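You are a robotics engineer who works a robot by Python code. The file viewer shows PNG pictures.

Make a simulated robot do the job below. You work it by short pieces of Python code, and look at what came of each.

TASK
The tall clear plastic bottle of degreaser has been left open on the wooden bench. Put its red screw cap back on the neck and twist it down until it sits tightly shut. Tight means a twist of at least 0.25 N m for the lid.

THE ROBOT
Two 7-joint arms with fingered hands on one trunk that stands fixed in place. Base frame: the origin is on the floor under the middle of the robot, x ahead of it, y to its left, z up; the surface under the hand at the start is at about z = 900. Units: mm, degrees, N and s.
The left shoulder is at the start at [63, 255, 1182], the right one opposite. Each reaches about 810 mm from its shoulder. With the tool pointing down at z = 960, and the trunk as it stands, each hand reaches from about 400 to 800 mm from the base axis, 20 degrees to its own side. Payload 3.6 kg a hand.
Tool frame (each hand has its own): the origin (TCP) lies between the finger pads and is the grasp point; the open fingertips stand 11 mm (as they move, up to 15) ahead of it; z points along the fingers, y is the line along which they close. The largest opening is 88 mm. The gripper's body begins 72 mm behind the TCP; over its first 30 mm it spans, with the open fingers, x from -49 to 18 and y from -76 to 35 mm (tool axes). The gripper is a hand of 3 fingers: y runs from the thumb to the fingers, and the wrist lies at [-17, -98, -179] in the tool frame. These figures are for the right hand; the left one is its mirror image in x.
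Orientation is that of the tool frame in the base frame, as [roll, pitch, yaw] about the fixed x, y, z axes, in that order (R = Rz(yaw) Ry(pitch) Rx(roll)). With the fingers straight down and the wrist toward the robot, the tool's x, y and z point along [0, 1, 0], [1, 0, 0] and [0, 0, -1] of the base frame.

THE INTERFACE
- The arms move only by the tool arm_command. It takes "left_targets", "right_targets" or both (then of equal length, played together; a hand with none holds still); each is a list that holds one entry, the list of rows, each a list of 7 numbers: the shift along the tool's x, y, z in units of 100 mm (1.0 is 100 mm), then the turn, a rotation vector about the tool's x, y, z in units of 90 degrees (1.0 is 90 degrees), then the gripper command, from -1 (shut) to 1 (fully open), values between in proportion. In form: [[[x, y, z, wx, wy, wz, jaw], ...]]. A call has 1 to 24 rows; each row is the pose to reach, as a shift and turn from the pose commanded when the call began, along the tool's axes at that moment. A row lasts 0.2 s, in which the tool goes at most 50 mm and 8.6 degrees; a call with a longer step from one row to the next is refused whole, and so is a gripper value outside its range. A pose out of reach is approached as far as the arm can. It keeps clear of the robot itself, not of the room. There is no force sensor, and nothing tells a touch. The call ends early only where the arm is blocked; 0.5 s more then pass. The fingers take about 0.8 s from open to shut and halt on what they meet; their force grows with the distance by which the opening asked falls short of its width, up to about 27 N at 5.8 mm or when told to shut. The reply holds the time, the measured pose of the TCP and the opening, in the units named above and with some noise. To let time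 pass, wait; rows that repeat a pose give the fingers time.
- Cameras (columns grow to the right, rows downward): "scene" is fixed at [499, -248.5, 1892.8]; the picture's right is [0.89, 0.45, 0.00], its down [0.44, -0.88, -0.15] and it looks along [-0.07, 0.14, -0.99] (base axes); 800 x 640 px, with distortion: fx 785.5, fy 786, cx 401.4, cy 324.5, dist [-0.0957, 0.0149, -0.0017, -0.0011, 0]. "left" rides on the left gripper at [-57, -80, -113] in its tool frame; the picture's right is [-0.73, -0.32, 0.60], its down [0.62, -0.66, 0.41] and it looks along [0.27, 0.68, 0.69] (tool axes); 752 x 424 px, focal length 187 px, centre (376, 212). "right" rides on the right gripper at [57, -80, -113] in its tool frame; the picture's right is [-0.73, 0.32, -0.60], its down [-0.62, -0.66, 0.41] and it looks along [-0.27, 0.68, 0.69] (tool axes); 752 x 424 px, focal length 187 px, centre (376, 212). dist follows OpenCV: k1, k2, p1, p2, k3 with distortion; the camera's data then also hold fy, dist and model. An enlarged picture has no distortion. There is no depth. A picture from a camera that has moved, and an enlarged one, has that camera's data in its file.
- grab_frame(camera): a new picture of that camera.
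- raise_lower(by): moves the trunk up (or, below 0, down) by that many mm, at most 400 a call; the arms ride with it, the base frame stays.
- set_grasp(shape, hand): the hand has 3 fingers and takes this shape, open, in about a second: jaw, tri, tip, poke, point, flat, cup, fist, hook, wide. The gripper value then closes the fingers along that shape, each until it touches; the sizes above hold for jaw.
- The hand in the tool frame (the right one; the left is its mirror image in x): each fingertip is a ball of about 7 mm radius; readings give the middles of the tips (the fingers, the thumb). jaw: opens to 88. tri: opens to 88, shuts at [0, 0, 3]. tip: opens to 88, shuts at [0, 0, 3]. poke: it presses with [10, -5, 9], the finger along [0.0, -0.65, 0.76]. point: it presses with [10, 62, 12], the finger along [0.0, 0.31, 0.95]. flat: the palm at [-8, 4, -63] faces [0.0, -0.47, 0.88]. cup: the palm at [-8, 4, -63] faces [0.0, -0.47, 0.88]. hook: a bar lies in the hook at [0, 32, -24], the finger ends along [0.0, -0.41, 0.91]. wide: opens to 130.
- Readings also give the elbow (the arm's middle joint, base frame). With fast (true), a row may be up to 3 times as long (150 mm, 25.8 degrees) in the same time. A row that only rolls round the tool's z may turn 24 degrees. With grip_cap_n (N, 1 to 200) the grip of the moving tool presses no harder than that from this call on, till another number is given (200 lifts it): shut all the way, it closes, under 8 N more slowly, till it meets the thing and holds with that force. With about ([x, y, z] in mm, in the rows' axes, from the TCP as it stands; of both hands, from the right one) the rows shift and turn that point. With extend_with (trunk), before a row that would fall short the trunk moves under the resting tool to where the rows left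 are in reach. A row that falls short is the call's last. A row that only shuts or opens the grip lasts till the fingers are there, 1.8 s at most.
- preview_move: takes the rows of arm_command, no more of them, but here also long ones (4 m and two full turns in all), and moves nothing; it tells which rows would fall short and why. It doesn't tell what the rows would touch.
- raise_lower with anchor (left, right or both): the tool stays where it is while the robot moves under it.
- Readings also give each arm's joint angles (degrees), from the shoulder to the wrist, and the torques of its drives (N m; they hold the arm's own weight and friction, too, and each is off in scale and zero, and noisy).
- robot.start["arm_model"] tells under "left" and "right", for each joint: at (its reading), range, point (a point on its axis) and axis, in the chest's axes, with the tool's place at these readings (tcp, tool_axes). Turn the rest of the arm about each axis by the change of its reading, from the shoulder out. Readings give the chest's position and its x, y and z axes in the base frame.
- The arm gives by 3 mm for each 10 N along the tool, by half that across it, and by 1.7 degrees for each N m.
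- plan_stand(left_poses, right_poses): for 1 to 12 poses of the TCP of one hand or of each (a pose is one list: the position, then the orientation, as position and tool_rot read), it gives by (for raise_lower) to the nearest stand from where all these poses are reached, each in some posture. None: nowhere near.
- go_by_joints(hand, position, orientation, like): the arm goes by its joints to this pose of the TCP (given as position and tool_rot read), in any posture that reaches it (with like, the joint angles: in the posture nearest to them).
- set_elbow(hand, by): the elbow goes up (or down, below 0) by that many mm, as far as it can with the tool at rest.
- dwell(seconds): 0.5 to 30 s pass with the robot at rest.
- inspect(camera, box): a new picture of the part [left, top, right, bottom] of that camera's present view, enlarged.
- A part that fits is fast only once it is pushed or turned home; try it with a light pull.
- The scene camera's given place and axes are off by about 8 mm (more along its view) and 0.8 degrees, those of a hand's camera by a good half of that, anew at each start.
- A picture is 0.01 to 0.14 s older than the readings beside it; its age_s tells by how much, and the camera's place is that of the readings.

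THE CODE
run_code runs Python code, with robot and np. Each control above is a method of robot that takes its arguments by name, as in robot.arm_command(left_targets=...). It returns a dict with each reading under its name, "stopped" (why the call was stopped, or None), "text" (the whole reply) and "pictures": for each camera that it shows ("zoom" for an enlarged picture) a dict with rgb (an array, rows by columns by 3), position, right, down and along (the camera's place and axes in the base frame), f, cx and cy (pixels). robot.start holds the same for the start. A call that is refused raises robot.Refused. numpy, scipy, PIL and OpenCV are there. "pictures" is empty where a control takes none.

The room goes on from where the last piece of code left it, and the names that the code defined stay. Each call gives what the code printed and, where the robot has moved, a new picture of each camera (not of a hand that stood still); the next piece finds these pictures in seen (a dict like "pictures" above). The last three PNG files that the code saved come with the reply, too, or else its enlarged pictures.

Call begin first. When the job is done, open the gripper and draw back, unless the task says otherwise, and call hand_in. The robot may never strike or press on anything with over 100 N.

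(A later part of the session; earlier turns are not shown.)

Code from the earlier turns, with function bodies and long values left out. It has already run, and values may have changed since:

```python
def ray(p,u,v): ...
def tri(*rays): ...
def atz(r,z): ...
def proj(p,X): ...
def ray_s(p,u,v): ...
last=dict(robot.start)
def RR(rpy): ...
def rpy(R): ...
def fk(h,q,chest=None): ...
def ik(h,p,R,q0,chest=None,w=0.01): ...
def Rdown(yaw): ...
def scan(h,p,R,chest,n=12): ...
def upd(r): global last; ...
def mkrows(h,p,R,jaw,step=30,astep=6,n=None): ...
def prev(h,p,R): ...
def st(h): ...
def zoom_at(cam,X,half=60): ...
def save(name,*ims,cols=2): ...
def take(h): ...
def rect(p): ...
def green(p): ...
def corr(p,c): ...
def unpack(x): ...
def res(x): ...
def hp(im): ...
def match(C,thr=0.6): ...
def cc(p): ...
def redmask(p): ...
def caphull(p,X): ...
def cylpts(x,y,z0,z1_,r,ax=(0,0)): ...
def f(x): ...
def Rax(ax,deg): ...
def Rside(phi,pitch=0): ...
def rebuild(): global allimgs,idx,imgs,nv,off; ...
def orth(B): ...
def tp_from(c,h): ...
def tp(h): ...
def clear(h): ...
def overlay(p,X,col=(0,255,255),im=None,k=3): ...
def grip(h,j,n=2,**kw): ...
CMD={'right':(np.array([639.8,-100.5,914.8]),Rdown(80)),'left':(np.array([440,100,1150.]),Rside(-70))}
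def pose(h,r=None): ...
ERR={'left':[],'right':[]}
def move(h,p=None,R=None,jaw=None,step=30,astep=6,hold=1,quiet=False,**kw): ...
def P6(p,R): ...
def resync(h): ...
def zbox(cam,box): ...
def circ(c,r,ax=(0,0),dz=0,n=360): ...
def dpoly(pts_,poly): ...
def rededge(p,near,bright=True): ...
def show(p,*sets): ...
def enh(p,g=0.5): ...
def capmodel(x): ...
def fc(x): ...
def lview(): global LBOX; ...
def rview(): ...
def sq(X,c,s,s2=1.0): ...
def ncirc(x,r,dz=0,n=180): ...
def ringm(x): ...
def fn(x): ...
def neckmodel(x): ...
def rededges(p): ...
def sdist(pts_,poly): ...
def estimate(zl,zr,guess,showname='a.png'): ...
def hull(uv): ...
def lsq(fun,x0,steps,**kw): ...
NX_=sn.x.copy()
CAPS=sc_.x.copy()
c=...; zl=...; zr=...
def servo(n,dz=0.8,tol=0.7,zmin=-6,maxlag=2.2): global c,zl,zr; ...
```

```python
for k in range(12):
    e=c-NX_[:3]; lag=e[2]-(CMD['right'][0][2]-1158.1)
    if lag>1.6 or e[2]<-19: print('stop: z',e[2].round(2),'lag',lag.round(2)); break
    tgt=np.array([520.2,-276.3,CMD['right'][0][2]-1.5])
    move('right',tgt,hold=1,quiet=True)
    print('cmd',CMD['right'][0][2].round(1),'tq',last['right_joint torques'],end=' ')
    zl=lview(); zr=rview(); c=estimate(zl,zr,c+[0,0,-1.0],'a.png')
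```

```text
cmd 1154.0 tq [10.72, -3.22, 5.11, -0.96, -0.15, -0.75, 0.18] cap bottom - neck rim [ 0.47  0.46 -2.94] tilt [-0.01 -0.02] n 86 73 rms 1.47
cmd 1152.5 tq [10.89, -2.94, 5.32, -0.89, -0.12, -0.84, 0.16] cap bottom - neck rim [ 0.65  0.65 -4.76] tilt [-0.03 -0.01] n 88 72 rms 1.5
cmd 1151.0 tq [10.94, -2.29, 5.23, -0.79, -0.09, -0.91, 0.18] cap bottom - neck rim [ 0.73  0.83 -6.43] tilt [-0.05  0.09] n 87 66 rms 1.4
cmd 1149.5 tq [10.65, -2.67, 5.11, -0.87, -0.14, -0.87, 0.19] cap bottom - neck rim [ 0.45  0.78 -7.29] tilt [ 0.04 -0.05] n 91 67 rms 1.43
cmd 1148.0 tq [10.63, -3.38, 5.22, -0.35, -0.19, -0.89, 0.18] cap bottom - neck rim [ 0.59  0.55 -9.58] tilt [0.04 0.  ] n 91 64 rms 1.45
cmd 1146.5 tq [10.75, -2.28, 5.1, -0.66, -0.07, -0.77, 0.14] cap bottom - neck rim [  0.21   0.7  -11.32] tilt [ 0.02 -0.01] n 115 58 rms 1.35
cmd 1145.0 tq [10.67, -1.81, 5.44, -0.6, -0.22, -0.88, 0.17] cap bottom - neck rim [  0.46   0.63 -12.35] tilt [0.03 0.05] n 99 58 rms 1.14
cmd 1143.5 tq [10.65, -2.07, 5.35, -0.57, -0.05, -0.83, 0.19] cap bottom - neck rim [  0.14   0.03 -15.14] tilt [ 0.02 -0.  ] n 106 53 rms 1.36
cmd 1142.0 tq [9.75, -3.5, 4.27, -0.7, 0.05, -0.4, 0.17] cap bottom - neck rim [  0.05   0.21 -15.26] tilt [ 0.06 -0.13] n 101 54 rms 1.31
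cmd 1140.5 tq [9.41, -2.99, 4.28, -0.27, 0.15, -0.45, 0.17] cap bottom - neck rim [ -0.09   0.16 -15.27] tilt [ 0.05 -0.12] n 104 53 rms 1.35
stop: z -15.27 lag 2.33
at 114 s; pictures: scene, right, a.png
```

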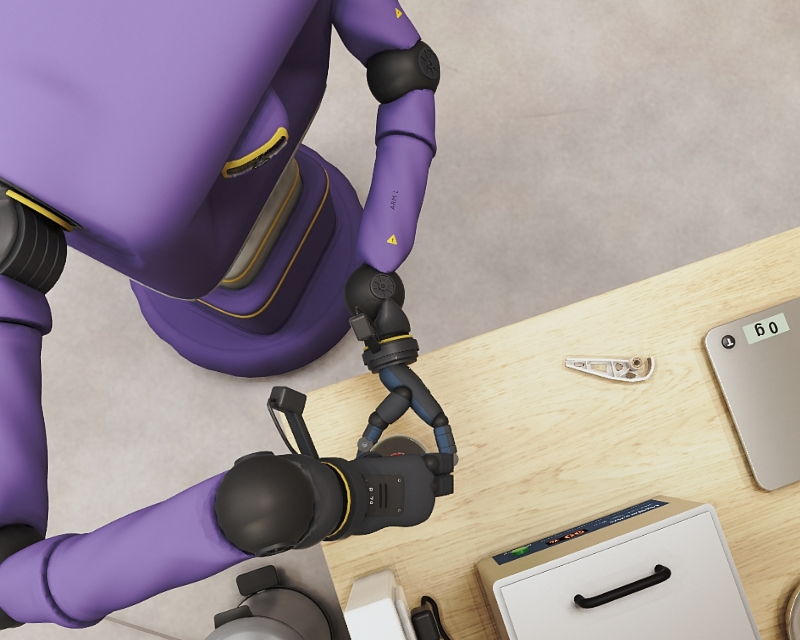

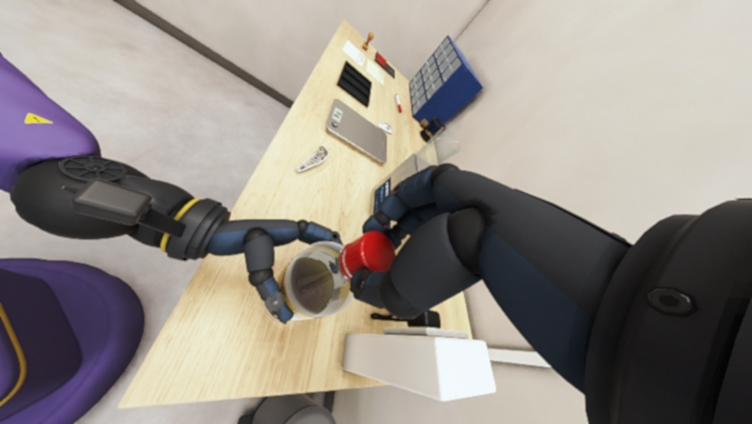

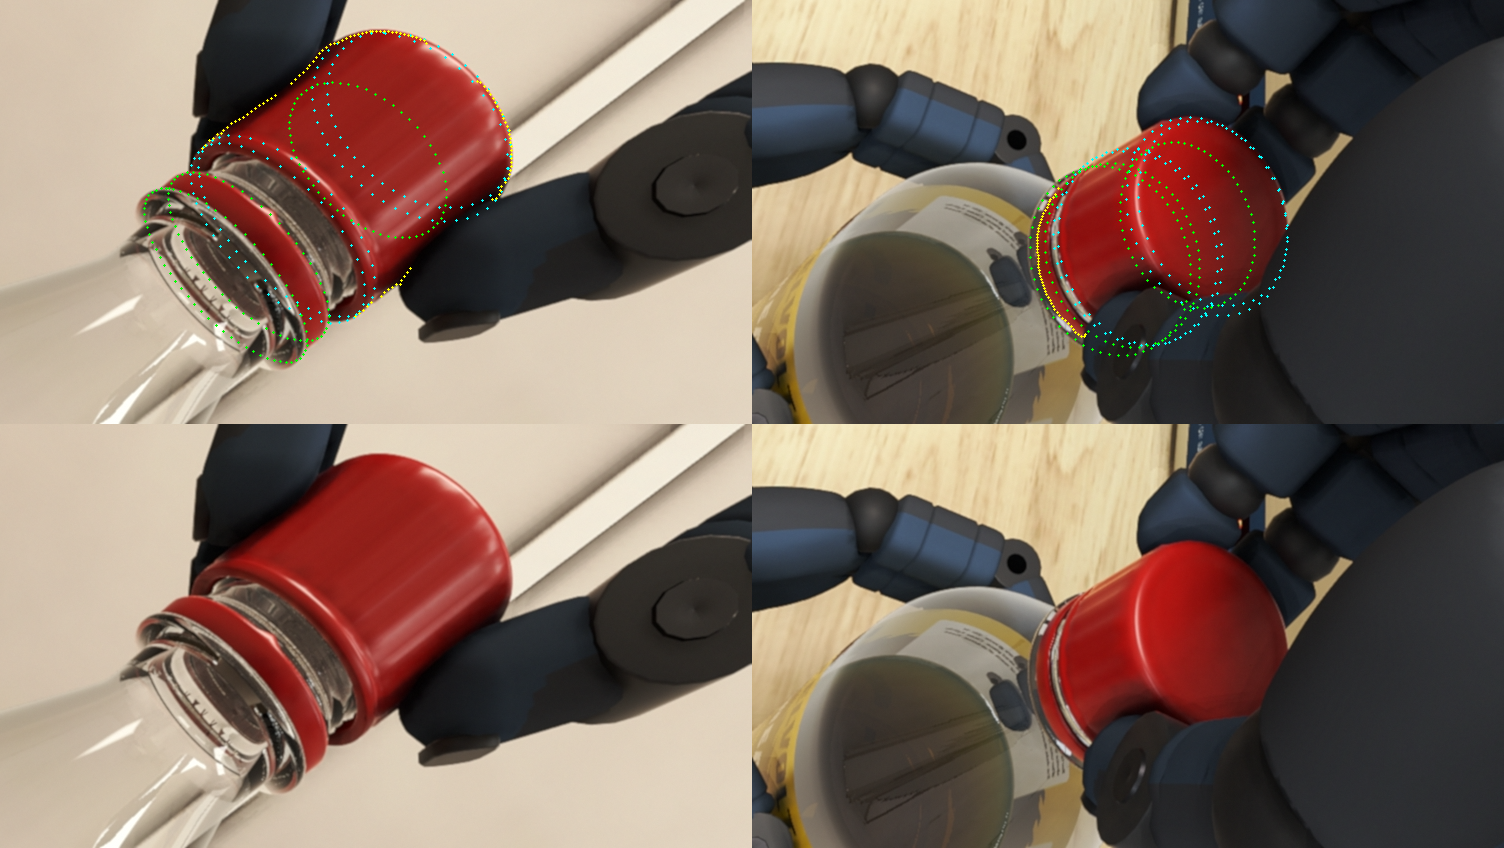

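```python
AX=CMD['right'][0]+CMD['right'][1]@[0,-0.7,0]   # turning axis, in commanded coordinates
R116=CMD['right'][1].copy(); YAW=116.
def capz(zl,g):
    cl=cc(zl); EL=rededges(zl)[::2]
    z=g
    def model(z): x=CAPS.copy(); x[:3]=[z[1],z[2],NX_[2]+z[0]]; x[3:5]=0; return hull(proj(cl,capmodel(x)))
    # lateral (across the view) and height only
    v=NX_[:2]-cl['position'][:2]; v/=np.linalg.norm(v); lat=np.array([-v[1],v[0]])
    m=lambda x: model([x[0],*(NX_[:2]+lat*x[1])])
    x=np.array([g,0.])
    top=proj(cl,NX_[:3]+[0,0,g+12]); up=proj(cl,NX_[:3]+[0,0,g+22])-top; up/=np.linalg.norm(up)
    for tol in (12,6,3):
        d=sdist(EL,m(x)); e=EL[(abs(d)<tol)&((EL-top)@up>20)]
        x=lsq(lambda x:np.r_[sdist(e,m(x)),x[1]/3],x,[.3,.3],loss='cauchy',f_scale=1.5).x
    return x,len(e)
def Ryaw(y): return Rax([0,0,1],y-116)@R116
def turn(y,dz=0.0,astep=5,jaw=None,z=None,**kw):
    global YAW
    R=Ryaw(y); AX[2]=AX[2]+dz if z is None else z
    move('right',AX-R@[0,-0.7,0],R,astep=astep,quiet=True,jaw=jaw,**kw); YAW=y
    return ERR['right'][-1]
CZ=-15.3
def report():
    global CZ,zl,zr
    e=ERR['right'][-1]; zl=lview(); zr=rview(); x,n=capz(zl,CZ); CZ=x[0]
    print('yaw',YAW,'z',AX[2].round(1),'cap',x,n,'dpos',(e[:3]+e[3:6])/2,'drot',e[6:9],e[9:],'gap',last['right_finger_gap'],'tq',last['right_joint torques'],'Ltq',last['left_joint torques'])
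report()
for y in (86,56,26): print(y,prev('right',CMD['right'][0],Ryaw(y)).split('\n')[0])
shots=[]
for y in (101,86,71):
    turn(y,-0.12); report(); shots+=[zl,zr]
save('a.png',*shots)
```

```text
yaw 116.0 z 1140.5 cap [-15.14   0.01] 124 dpos [-0.59  1.36  1.41] drot [-0.14 -0.2  -0.  ] [-0.07 -0.19  0.03] gap 25.9 tq [9.41, -2.99, 4.28, -0.27, 0.15, -0.45, 0.17] Ltq [9.47, -4.4, 4.85, 4.73, -0.18, -0.06, 0.06]
86 every row is in reach
56 every row is in reach
26 every row is in reach
yaw 101 z 1140.4 cap [-15.66   0.29] 122 dpos [-0.6   0.66  1.23] drot [ 0.33 -0.16  0.39] [ 0.23 -0.18  0.37] gap 26.0 tq [8.81, -3.18, 3.28, -0.84, -0.31, 0.1, 0.15] Ltq [10.74, -4.63, 4.58, 4.42, -0.14, -0.03, -0.02]
yaw 86 z 1140.3 cap [-15.81   0.63] 110 dpos [0.41 1.46 1.42] drot [ 0.08 -0.12  0.3 ] [ 0.04 -0.15  0.16] gap 25.9 tq [9.56, -2.44, 3.63, -1.1, -0.35, -0.12, 0.17] Ltq [9.93, -4.25, 4.2, 5.91, -0.23, 0.16, -0.1]
yaw 71 z 1140.1 cap [-15.94   0.53] 112 dpos [-0.35  1.68  1.79] drot [0.02 0.08 0.3 ] [-0.04  0.1   0.16] gap 25.9 tq [10.73, -3.38, 4.21, -1.34, -0.51, -0.4, 0.23] Ltq [10.28, -4.97, 3.69, 5.29, -0.3, 0.29, -0.14]
at 117 s; pictures: scene, right, a.png
```

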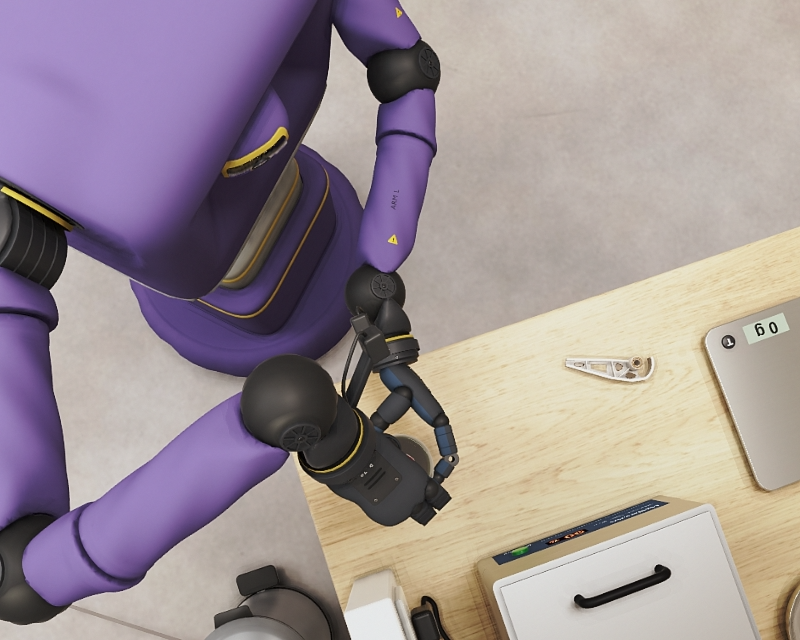

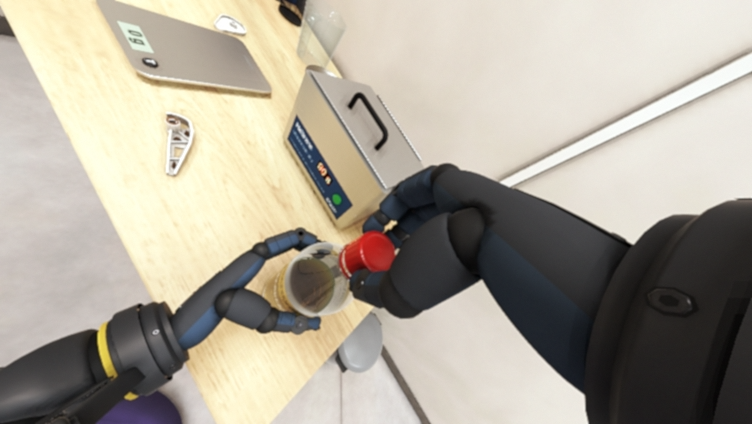

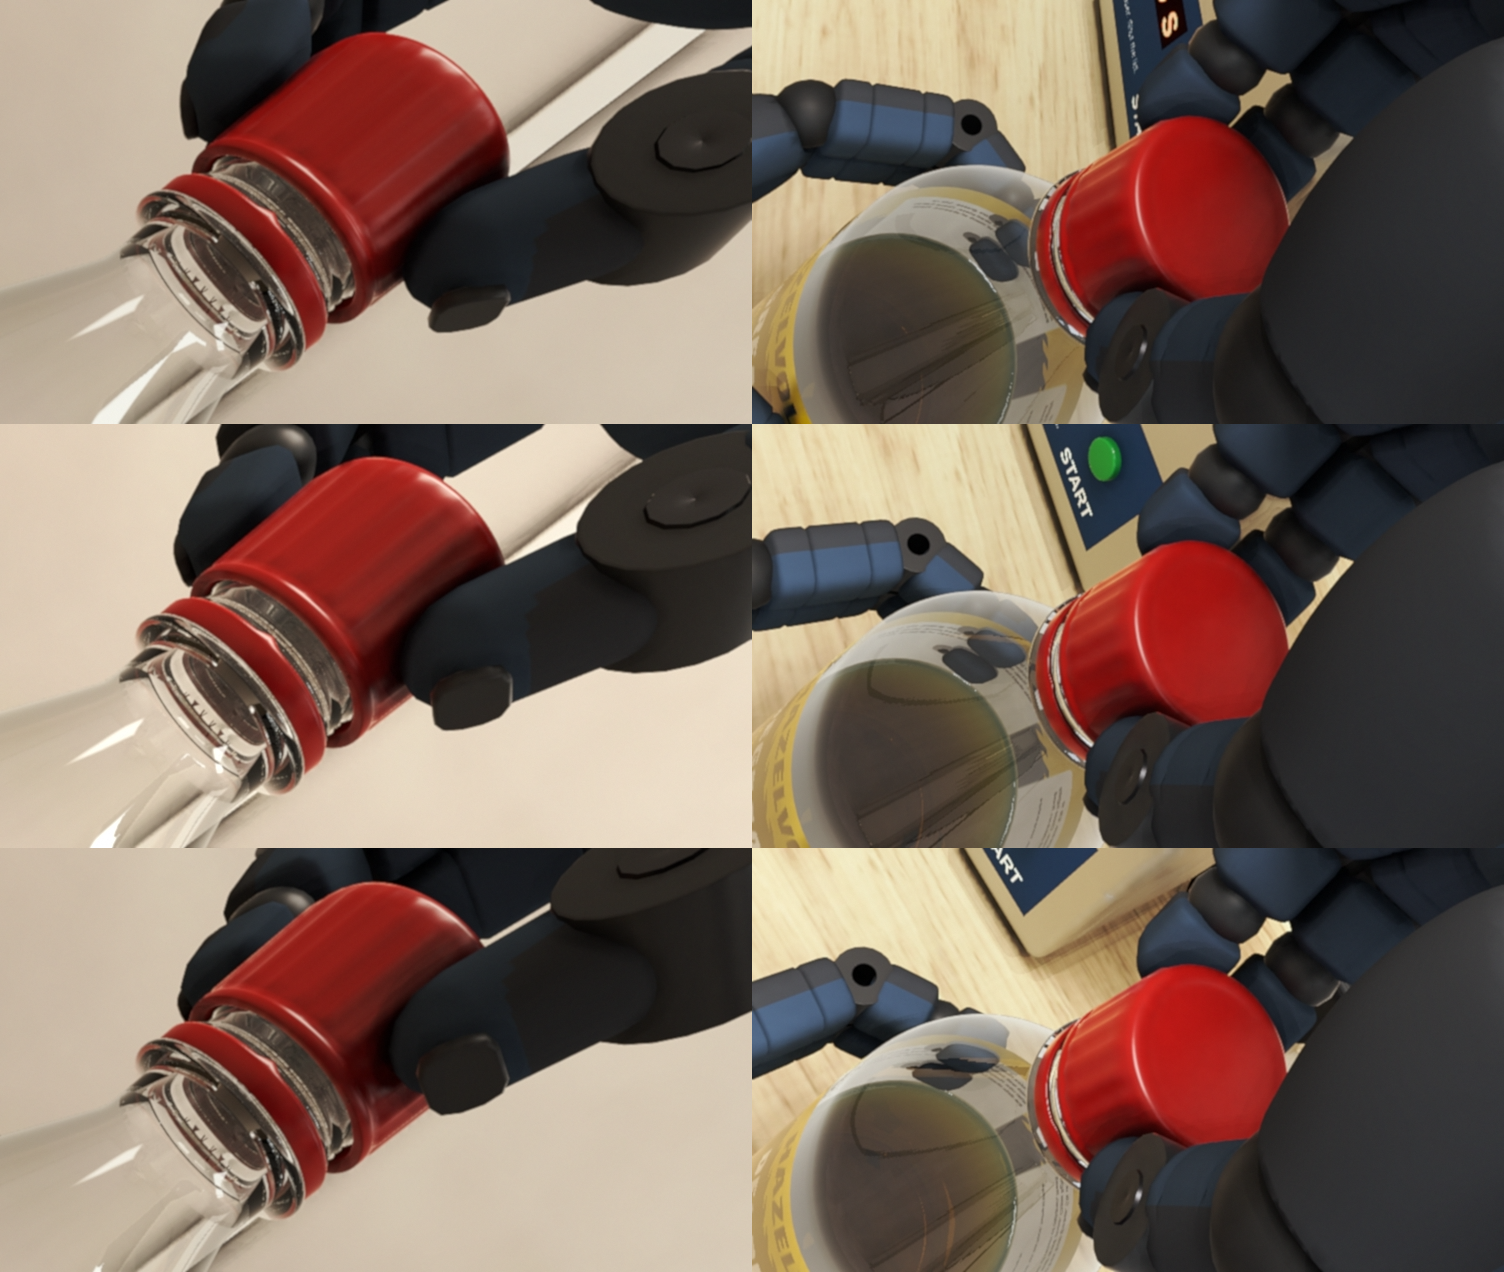

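```python
shots=[]
for y in (56,41,26):
    turn(y,-0.12); report(); shots+=[zl,zr]
st('right')
save('a.png',*shots)
```

```text
yaw 56 z 1140.0 cap [-15.99  -0.35] 91 dpos [-0.79  0.35  1.32] drot [-0.04  0.13  0.1 ] [-0.13  0.02  0.18] gap 26.0 tq [10.48, -2.48, 5.0, -1.09, -0.46, -0.19, 0.12] Ltq [9.36, -4.07, 4.09, 5.07, -0.26, 0.12, -0.11]
yaw 41 z 1139.9 cap [-16.69  -0.66] 118 dpos [0.3  0.31 1.94] drot [-0.1  -0.21  0.19] [-0.14 -0.25  0.26] gap 26.0 tq [10.44, -1.96, 3.76, -1.51, -0.23, 0.26, 0.12] Ltq [9.96, -5.08, 3.52, 5.56, -0.04, 0.15, -0.11]
yaw 26 z 1139.8 cap [-16.82  -0.8 ] 98 dpos [ 0.11 -0.27  0.72] drot [-0.29 -0.36  0.09] [-0.23 -0.37  0.02] gap 26.3 tq [9.41, -3.05, 3.04, -2.43, -0.29, 0.1, 0.15] Ltq [9.89, -4.74, 3.82, 5.84, -0.14, 0.35, -0.07]
right [519.8, -277.2, 1141.9] [179.3, -1.0, 26.1] gap 26.3 q [130.7, 39.3, -105.8, 102.6, -97.1, 109.9, -62.0] elbow [287.6, -430.7, 1303.5]
at 121 s; pictures: scene, right, a.png
```

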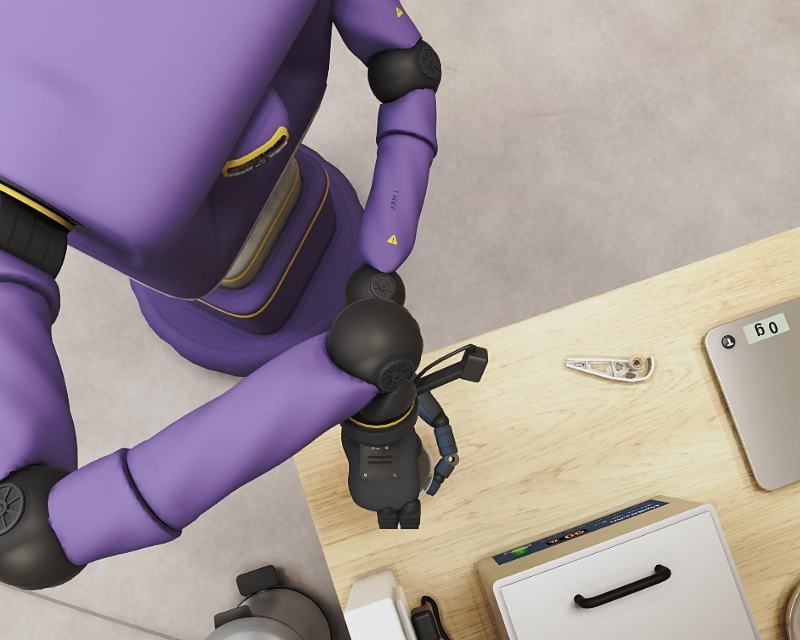

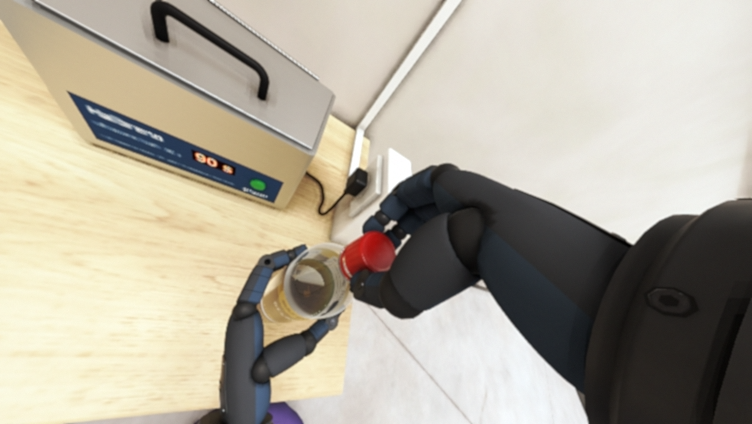

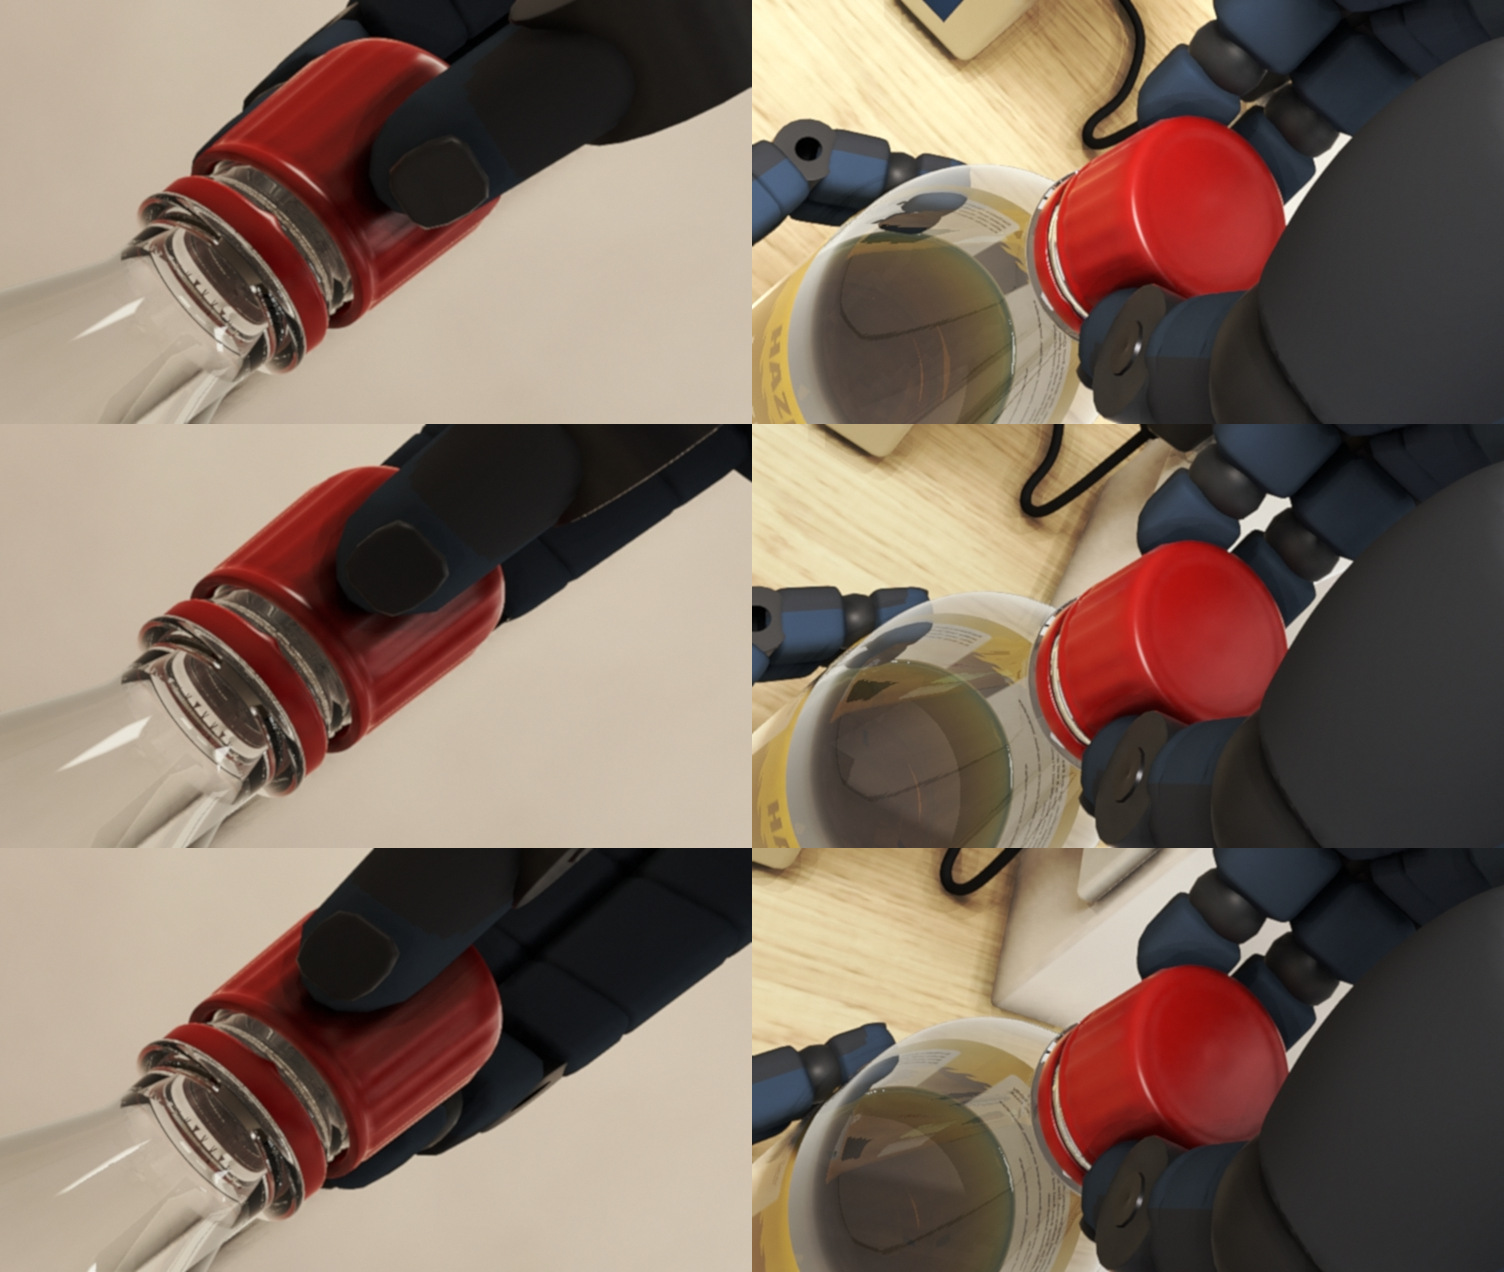

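```python
turn(26,z=1141.3)
grip('right',0.25,n=2)
zl=lview(); x,n=capz(zl,CZ); print('released cap',x,n); shots=[zl]
turn(118,astep=7,z=1140.6); report(); shots+=[zl]
BASE={}
for y in (103,88,73,58,43,28):
    e=turn(y); BASE[y]=(e,np.array(last['right_joint torques']),np.array(last['right_joint angles']))
    print(y,'dpos',(e[:3]+e[3:6])/2,'drot',e[6:9],e[9:],last['right_joint torques'])
turn(118,astep=7); report(); shots+=[zl,zr]
save('a.png',*shots)
```

```text
right gap 54.2 [[10.1, 35.2, 3.0], [-9.8, 34.6, 3.0], [-0.1, -36.1, 2.8]] [519.6, -277.6, 1141.0]
released cap [-16.32  -0.43] 98
yaw 118 z 1140.6 cap [-16.46  -0.12] 171 dpos [-1.    0.59 -0.13] drot [ 0.14 -0.06  0.4 ] [ 0.05 -0.09  0.43] gap 54.2 tq [10.33, -6.24, 5.52, -1.82, -0.06, -0.79, 0.22] Ltq [9.76, -4.18, 4.03, 5.38, -0.15, 0.27, -0.09]
103 dpos [ 0.56  0.11 -0.29] drot [-0.1  -0.04  0.1 ] [-0.08 -0.05  0.01] [10.93, -6.15, 5.2, -1.67, -0.36, -0.6, 0.16]
88 dpos [0.32 0.74 0.08] drot [-0.11  0.09  0.4 ] [0.06 0.12 0.34] [10.09, -5.16, 5.54, -1.68, -0.45, -0.61, 0.14]
73 dpos [ 0.54 -0.7   0.41] drot [ 0.08 -0.04  0.2 ] [0.08 0.06 0.16] [10.9, -4.96, 5.31, -2.13, -0.54, -0.35, 0.17]
58 dpos [0.82 0.74 0.8 ] drot [-0.1   0.04  0.3 ] [0.02 0.07 0.24] [11.4, -5.0, 4.74, -2.66, -0.48, -0.1, 0.21]
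43 dpos [0.25 1.53 0.36] drot [-0.09  0.07 -0.  ] [-0.09  0.05 -0.12] [11.9, -4.82, 5.02, -2.69, -0.45, -0.01, 0.13]
28 dpos [ 1.5  -0.44 -1.13] drot [-0.2  -0.1  -0.01] [-0.22 -0.08 -0.09] [11.71, -4.44, 4.74, -2.55, -0.54, 0.18, 0.2]
yaw 118 z 1140.6 cap [-16.31   0.06] 164 dpos [-0.84 -0.11  0.63] drot [-0.09 -0.07  0.2 ] [-0.13  0.03  0.16] gap 54.2 tq [9.87, -6.73, 5.55, -2.17, -0.01, -0.87, 0.17] Ltq [9.84, -4.83, 4.28, 5.6, -0.24, 0.28, 0.01]
at 135 s; pictures: scene, right, a.png
```

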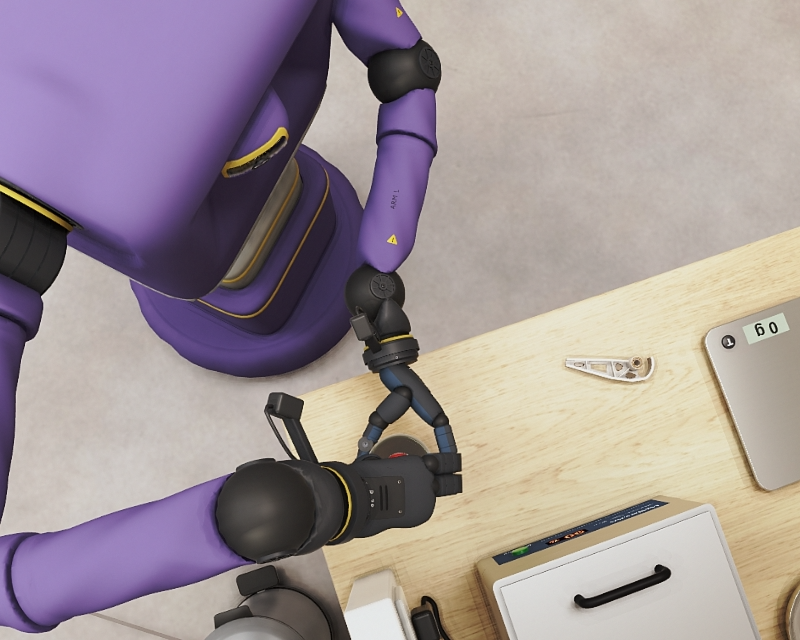

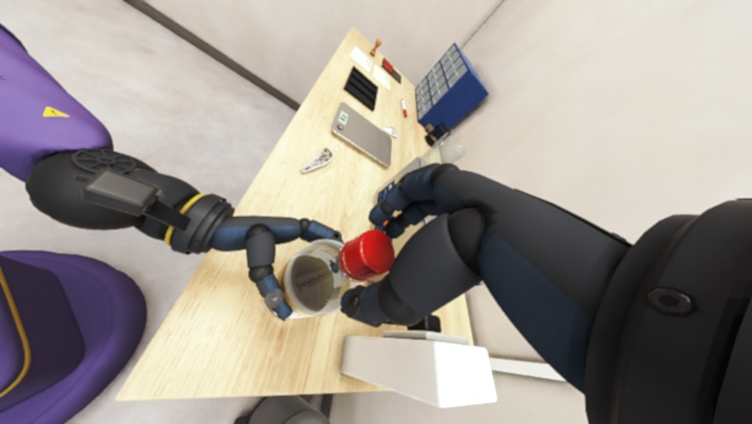

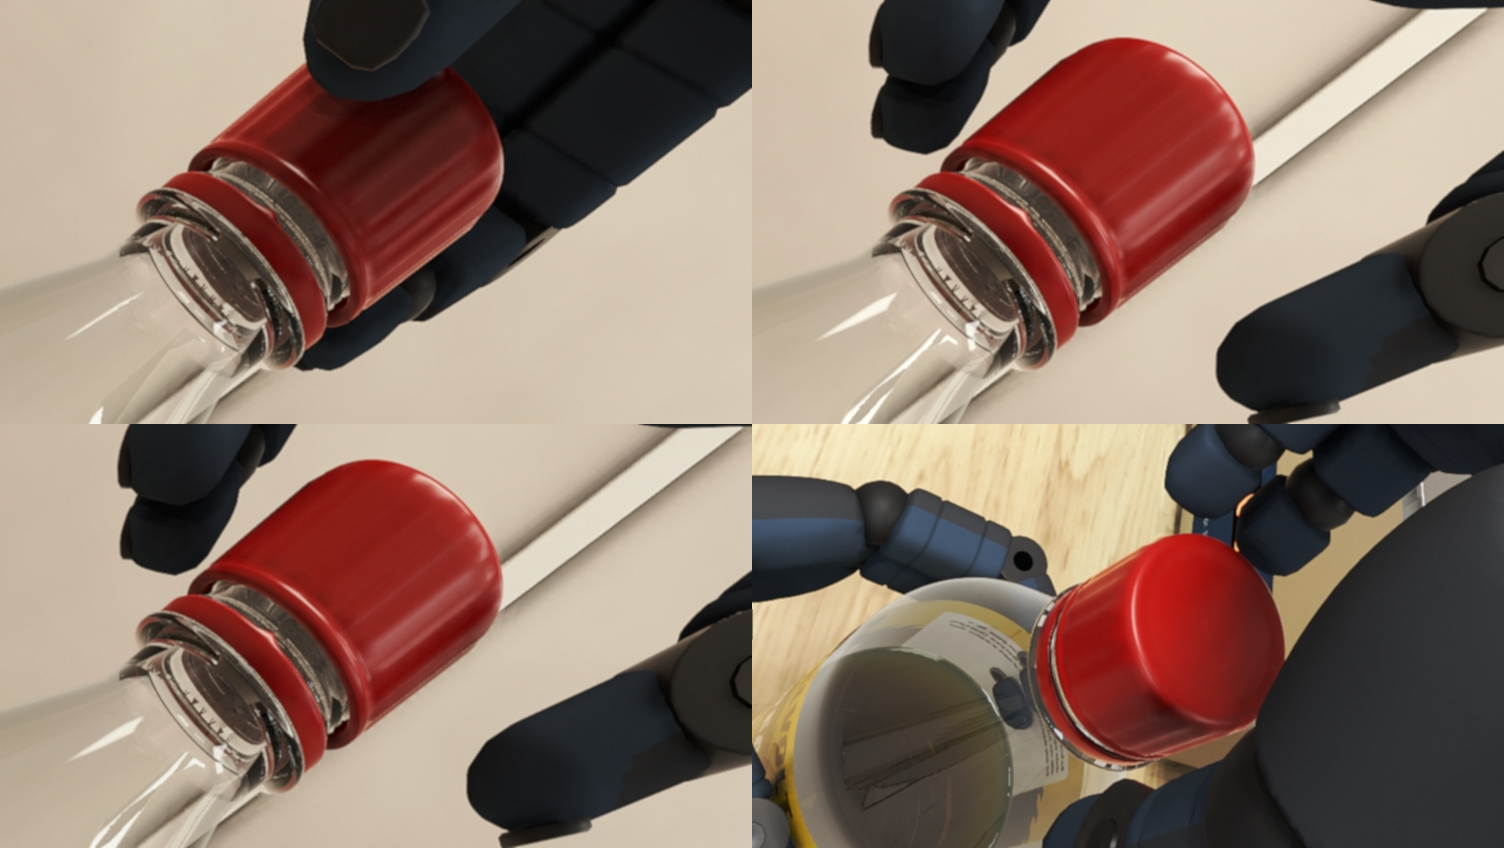

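```python
R116=Rdown(116)
TOTAL=90
def wrench():
    q=np.array(last['right_joint angles']); b=min(BASE,key=lambda y:abs(y-YAW))
    p,R,pts_,axs=fk('right',q)
    J=np.c_[np.cross(axs,(p-pts_)/1000),axs]
    d=np.array(last['right_joint torques'])-BASE[b][1]
    w=1/np.array([.7,1.0,.4,.4,.1,.1,.04])
    return np.linalg.lstsq(np.r_[J*w[:,None],np.diag([.1,.1,.1,5,5,0])],np.r_[d*w,np.zeros(6)],rcond=None)[0]
def regrip(z,force=15):
    turn(118,z=z,astep=7)
    grip('right',-0.1,n=1); grip('right',-1,n=2,grip_cap_n=7); grip('right',-1,n=2,grip_cap_n=force)
def stroke(ys=(103,88,73,58,43,28)):
    global TOTAL
    shots=[]
    for y in ys:
        d=YAW-y; e=turn(y,-0.14*d/15); TOTAL+=d; report(); w=wrench(); print('   total',TOTAL,'wrench',w); shots+=[zl,zr]
        if (e[8]+e[11])/2>0.75 or abs(w[5])>0.25: print('twist rising'); return False,shots
    return True,shots
regrip(1140.0)
ok,shots=stroke()
save('a.png',*shots[:2],*shots[-2:])
```

```text
right gap 39.7 [[10.4, 26.5, 3.0], [-10.3, 26.9, 3.5], [0.2, -28.3, 1.5]] [518.6, -274.7, 1141.8]
right gap 29.7 [[9.9, 21.4, 3.4], [-10.3, 21.1, 3.3], [0.2, -25.2, 2.6]] [518.7, -274.6, 1142.0]
right gap 25.4 [[10.0, 18.7, 3.7], [-10.1, 18.8, 3.4], [0.3, -23.6, 3.3]] [518.6, -274.6, 1142.0]
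yaw 103 z 1139.9 cap [-16.74   0.03] 126 dpos [-0.27  1.43  1.29] drot [-0.03 -0.31  0.1 ] [-0.03 -0.36  0.15] gap 24.9 tq [9.75, -6.6, 4.66, -2.03, -0.38, -0.19, 0.18] Ltq [10.54, -4.0, 3.77, 4.96, -0.11, -0.08, -0.1]
   total 105 wrench [-0.16 -1.11 -1.27 -0.02  0.07 -0.09]
yaw 88 z 1139.7 cap [-16.84   0.67] 120 dpos [ 0.25  0.58 -0.28] drot [-0.01 -0.2   0.1 ] [-0.06 -0.24  0.12] gap 25.1 tq [9.47, -6.45, 4.81, -2.58, -0.47, -0.5, 0.11] Ltq [10.53, -4.06, 3.78, 5.48, -0.11, 0.07, -0.14]
   total 120 wrench [ 1.64 -0.74 -1.28  0.04  0.17  0.04]
yaw 73 z 1139.6 cap [-17.06   0.45] 100 dpos [ 0.73 -0.36  0.08] drot [ 0.04 -0.22  0.2 ] [ 0.02 -0.23  0.39] gap 26.8 tq [10.69, -6.42, 5.25, -2.63, -0.53, -0.26, 0.16] Ltq [10.45, -3.86, 3.83, 5.14, -0.09, -0.01, -0.19]
   total 135 wrench [ 0.42 -0.13  0.08 -0.04  0.11 -0.03]
yaw 58 z 1139.4 cap [-16.88   0.71] 88 dpos [-0.44  1.43 -0.11] drot [-0.11 -0.17  0.  ] [-0.05 -0.28  0.04] gap 26.8 tq [10.52, -5.76, 4.82, -2.86, -0.42, -0.23, 0.18] Ltq [10.27, -4.92, 3.91, 4.72, -0.13, 0.26, -0.1]
   total 150 wrench [ 0.8   0.52 -0.63 -0.01  0.07  0.03]
yaw 43 z 1139.3 cap [-17.21   0.14] 98 dpos [1.27 1.18 0.66] drot [ 0.14 -0.    0.1 ] [ 0.24 -0.07  0.08] gap 25.9 tq [11.39, -4.87, 4.74, -3.36, -0.71, 0.08, 0.2] Ltq [10.31, -4.64, 3.54, 5.0, -0.21, 0.04, -0.17]
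   total 165 wrench [ 1.61 -1.06 -0.38 -0.01  0.05 -0.08]
yaw 28 z 1139.2 cap [-17.5   -0.62] 71 dpos [0.18 0.24 0.31] drot [-0.22 -0.23  0.2 ] [-0.28 -0.15  0.21] gap 25.8 tq [10.86, -3.96, 4.19, -3.36, -0.67, 0.1, 0.19] Ltq [9.56, -4.66, 4.05, 4.61, -0.24, 0.01, -0.08]
   total 180 wrench [ 1.98 -1.3  -1.25  0.09  0.13  0.01]
at 146 s; pictures: scene, right, a.png
```

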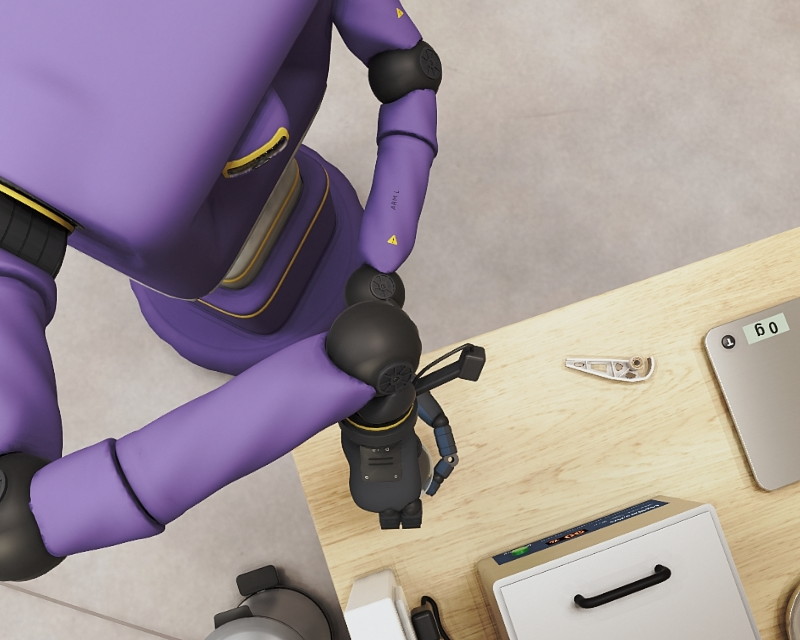

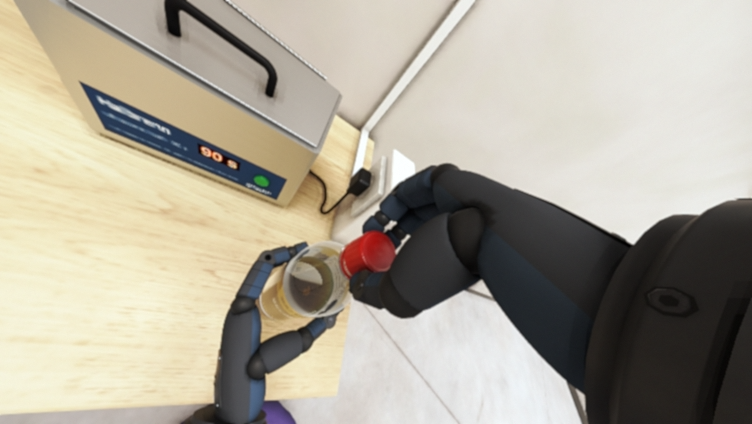

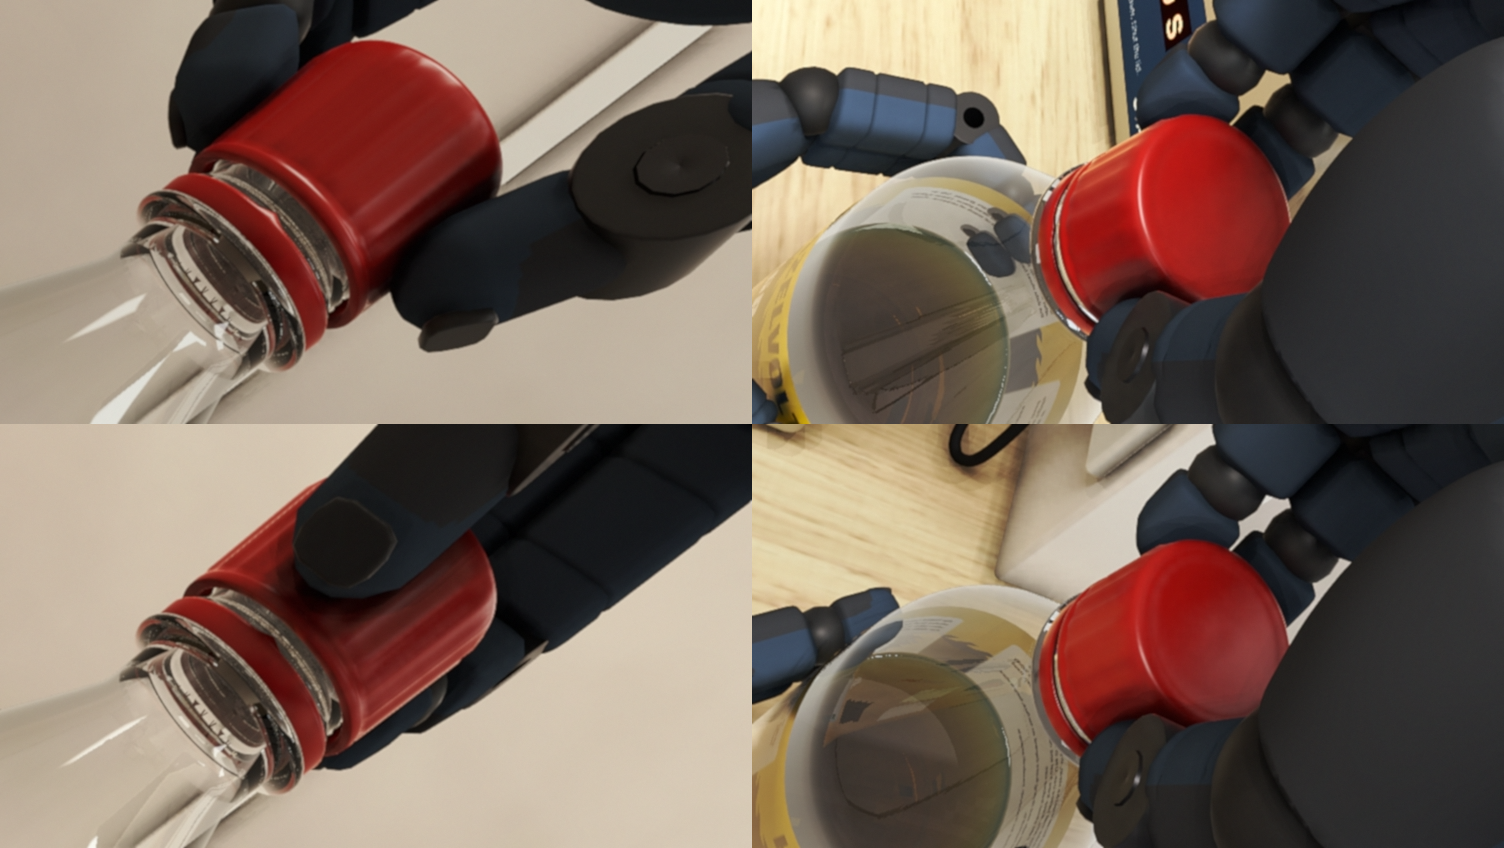

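```python
def release_back(z):
    global CZ
    grip('right',0.25,n=2)
    turn(118,astep=7,z=z); report()
    return zl
za=release_back(1139.2)
regrip(1139.2)
ok,shots=stroke()
save('a.png',za,*shots[-2:])
```

```text
right gap 54.9 [[10.1, 35.1, 3.0], [-10.0, 34.9, 3.1], [0.1, -36.2, 3.2]] [520.2, -277.7, 1139.1]
yaw 118 z 1139.2 cap [-17.12   0.22] 155 dpos [ 1.04  1.31 -0.87] drot [-0.  0.  0.] [0.11 0.01 0.01] gap 54.9 tq [10.76, -6.56, 5.55, -2.12, -0.16, -0.67, 0.19] Ltq [10.33, -4.58, 4.28, 4.52, -0.26, -0.07, 0.0]
right gap 39.4 [[9.7, 27.4, 3.5], [-10.1, 27.4, 2.6], [-0.4, -27.1, 1.6]] [520.4, -274.9, 1138.3]
right gap 30.8 [[10.1, 20.2, 2.9], [-10.4, 20.4, 3.4], [-0.4, -27.1, 1.6]] [520.7, -274.6, 1138.4]
right gap 28.6 [[9.7, 19.6, 3.4], [-10.7, 19.1, 2.9], [0.5, -24.0, 2.6]] [520.4, -274.8, 1138.1]
yaw 103 z 1139.1 cap [-17.56   0.08] 109 dpos [ 0.82  0.53 -0.75] drot [ 0.02 -0.1  -0.1 ] [-0.02 -0.    0.  ] gap 27.1 tq [11.22, -5.69, 5.41, -2.28, -0.55, -0.3, 0.2] Ltq [10.01, -4.29, 5.04, 4.32, -0.25, -0.32, 0.0]
   total 195 wrench [-0.6  -1.78  1.19 -0.    0.03 -0.11]
yaw 88 z 1138.9 cap [-17.52   0.43] 114 dpos [ 0.88 -0.2  -0.32] drot [-0.2   0.01  0.3 ] [-0.06 -0.03  0.37] gap 26.2 tq [12.22, -5.92, 6.04, -2.54, -0.75, -0.33, 0.22] Ltq [10.62, -3.97, 5.01, 3.86, -0.15, -0.47, -0.01]
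   total 210 wrench [-0.77 -1.53  3.21 -0.06  0.04 -0.17]
yaw 73 z 1138.8 cap [-17.76   0.46] 106 dpos [0.43 0.19 0.22] drot [-0.15 -0.16  0.3 ] [-0.2  -0.12  0.24] gap 24.7 tq [11.4, -5.32, 5.55, -2.82, -0.69, -0.1, 0.12] Ltq [10.45, -3.41, 4.41, 4.7, -0.08, -0.28, -0.02]
   total 225 wrench [-0.28 -1.38  1.53 -0.    0.08  0.01]
yaw 58 z 1138.6 cap [-17.58   0.71] 77 dpos [ 0.64  0.35 -0.73] drot [ 0.2  -0.24  0.4 ] [ 0.05 -0.16  0.43] gap 24.7 tq [10.26, -4.98, 4.38, -3.1, -0.52, 0.34, 0.19] Ltq [9.91, -4.43, 5.02, 4.67, -0.17, -0.06, -0.03]
   total 240 wrench [-0.12 -1.71 -0.63 -0.03  0.07 -0.08]
yaw 43 z 1138.5 cap [-18.11   0.18] 93 dpos [ 0.53  0.47 -0.49] drot [-0.08 -0.21  0.3 ] [-0.05 -0.15  0.36] gap 24.6 tq [11.71, -4.16, 4.46, -3.18, -0.78, 0.42, 0.21] Ltq [10.79, -3.98, 4.15, 5.16, -0.12, -0.15, -0.04]
   total 255 wrench [ 0.61 -2.31 -0.12 -0.04 -0.02 -0.12]
yaw 28 z 1138.4 cap [-17.66   0.07] 100 dpos [ 0.37  0.62 -0.26] drot [ 0.05 -0.09  0.6 ] [ 0.05 -0.02  0.62] gap 25.1 tq [12.39, -4.49, 4.28, -3.92, -0.83, 0.65, 0.35] Ltq [9.89, -4.19, 4.03, 4.81, -0.06, -0.08, 0.0]
   total 270 wrench [ 0.89 -2.28  1.45  0.04  0.15 -0.23]
at 161 s; pictures: scene, a.png
```

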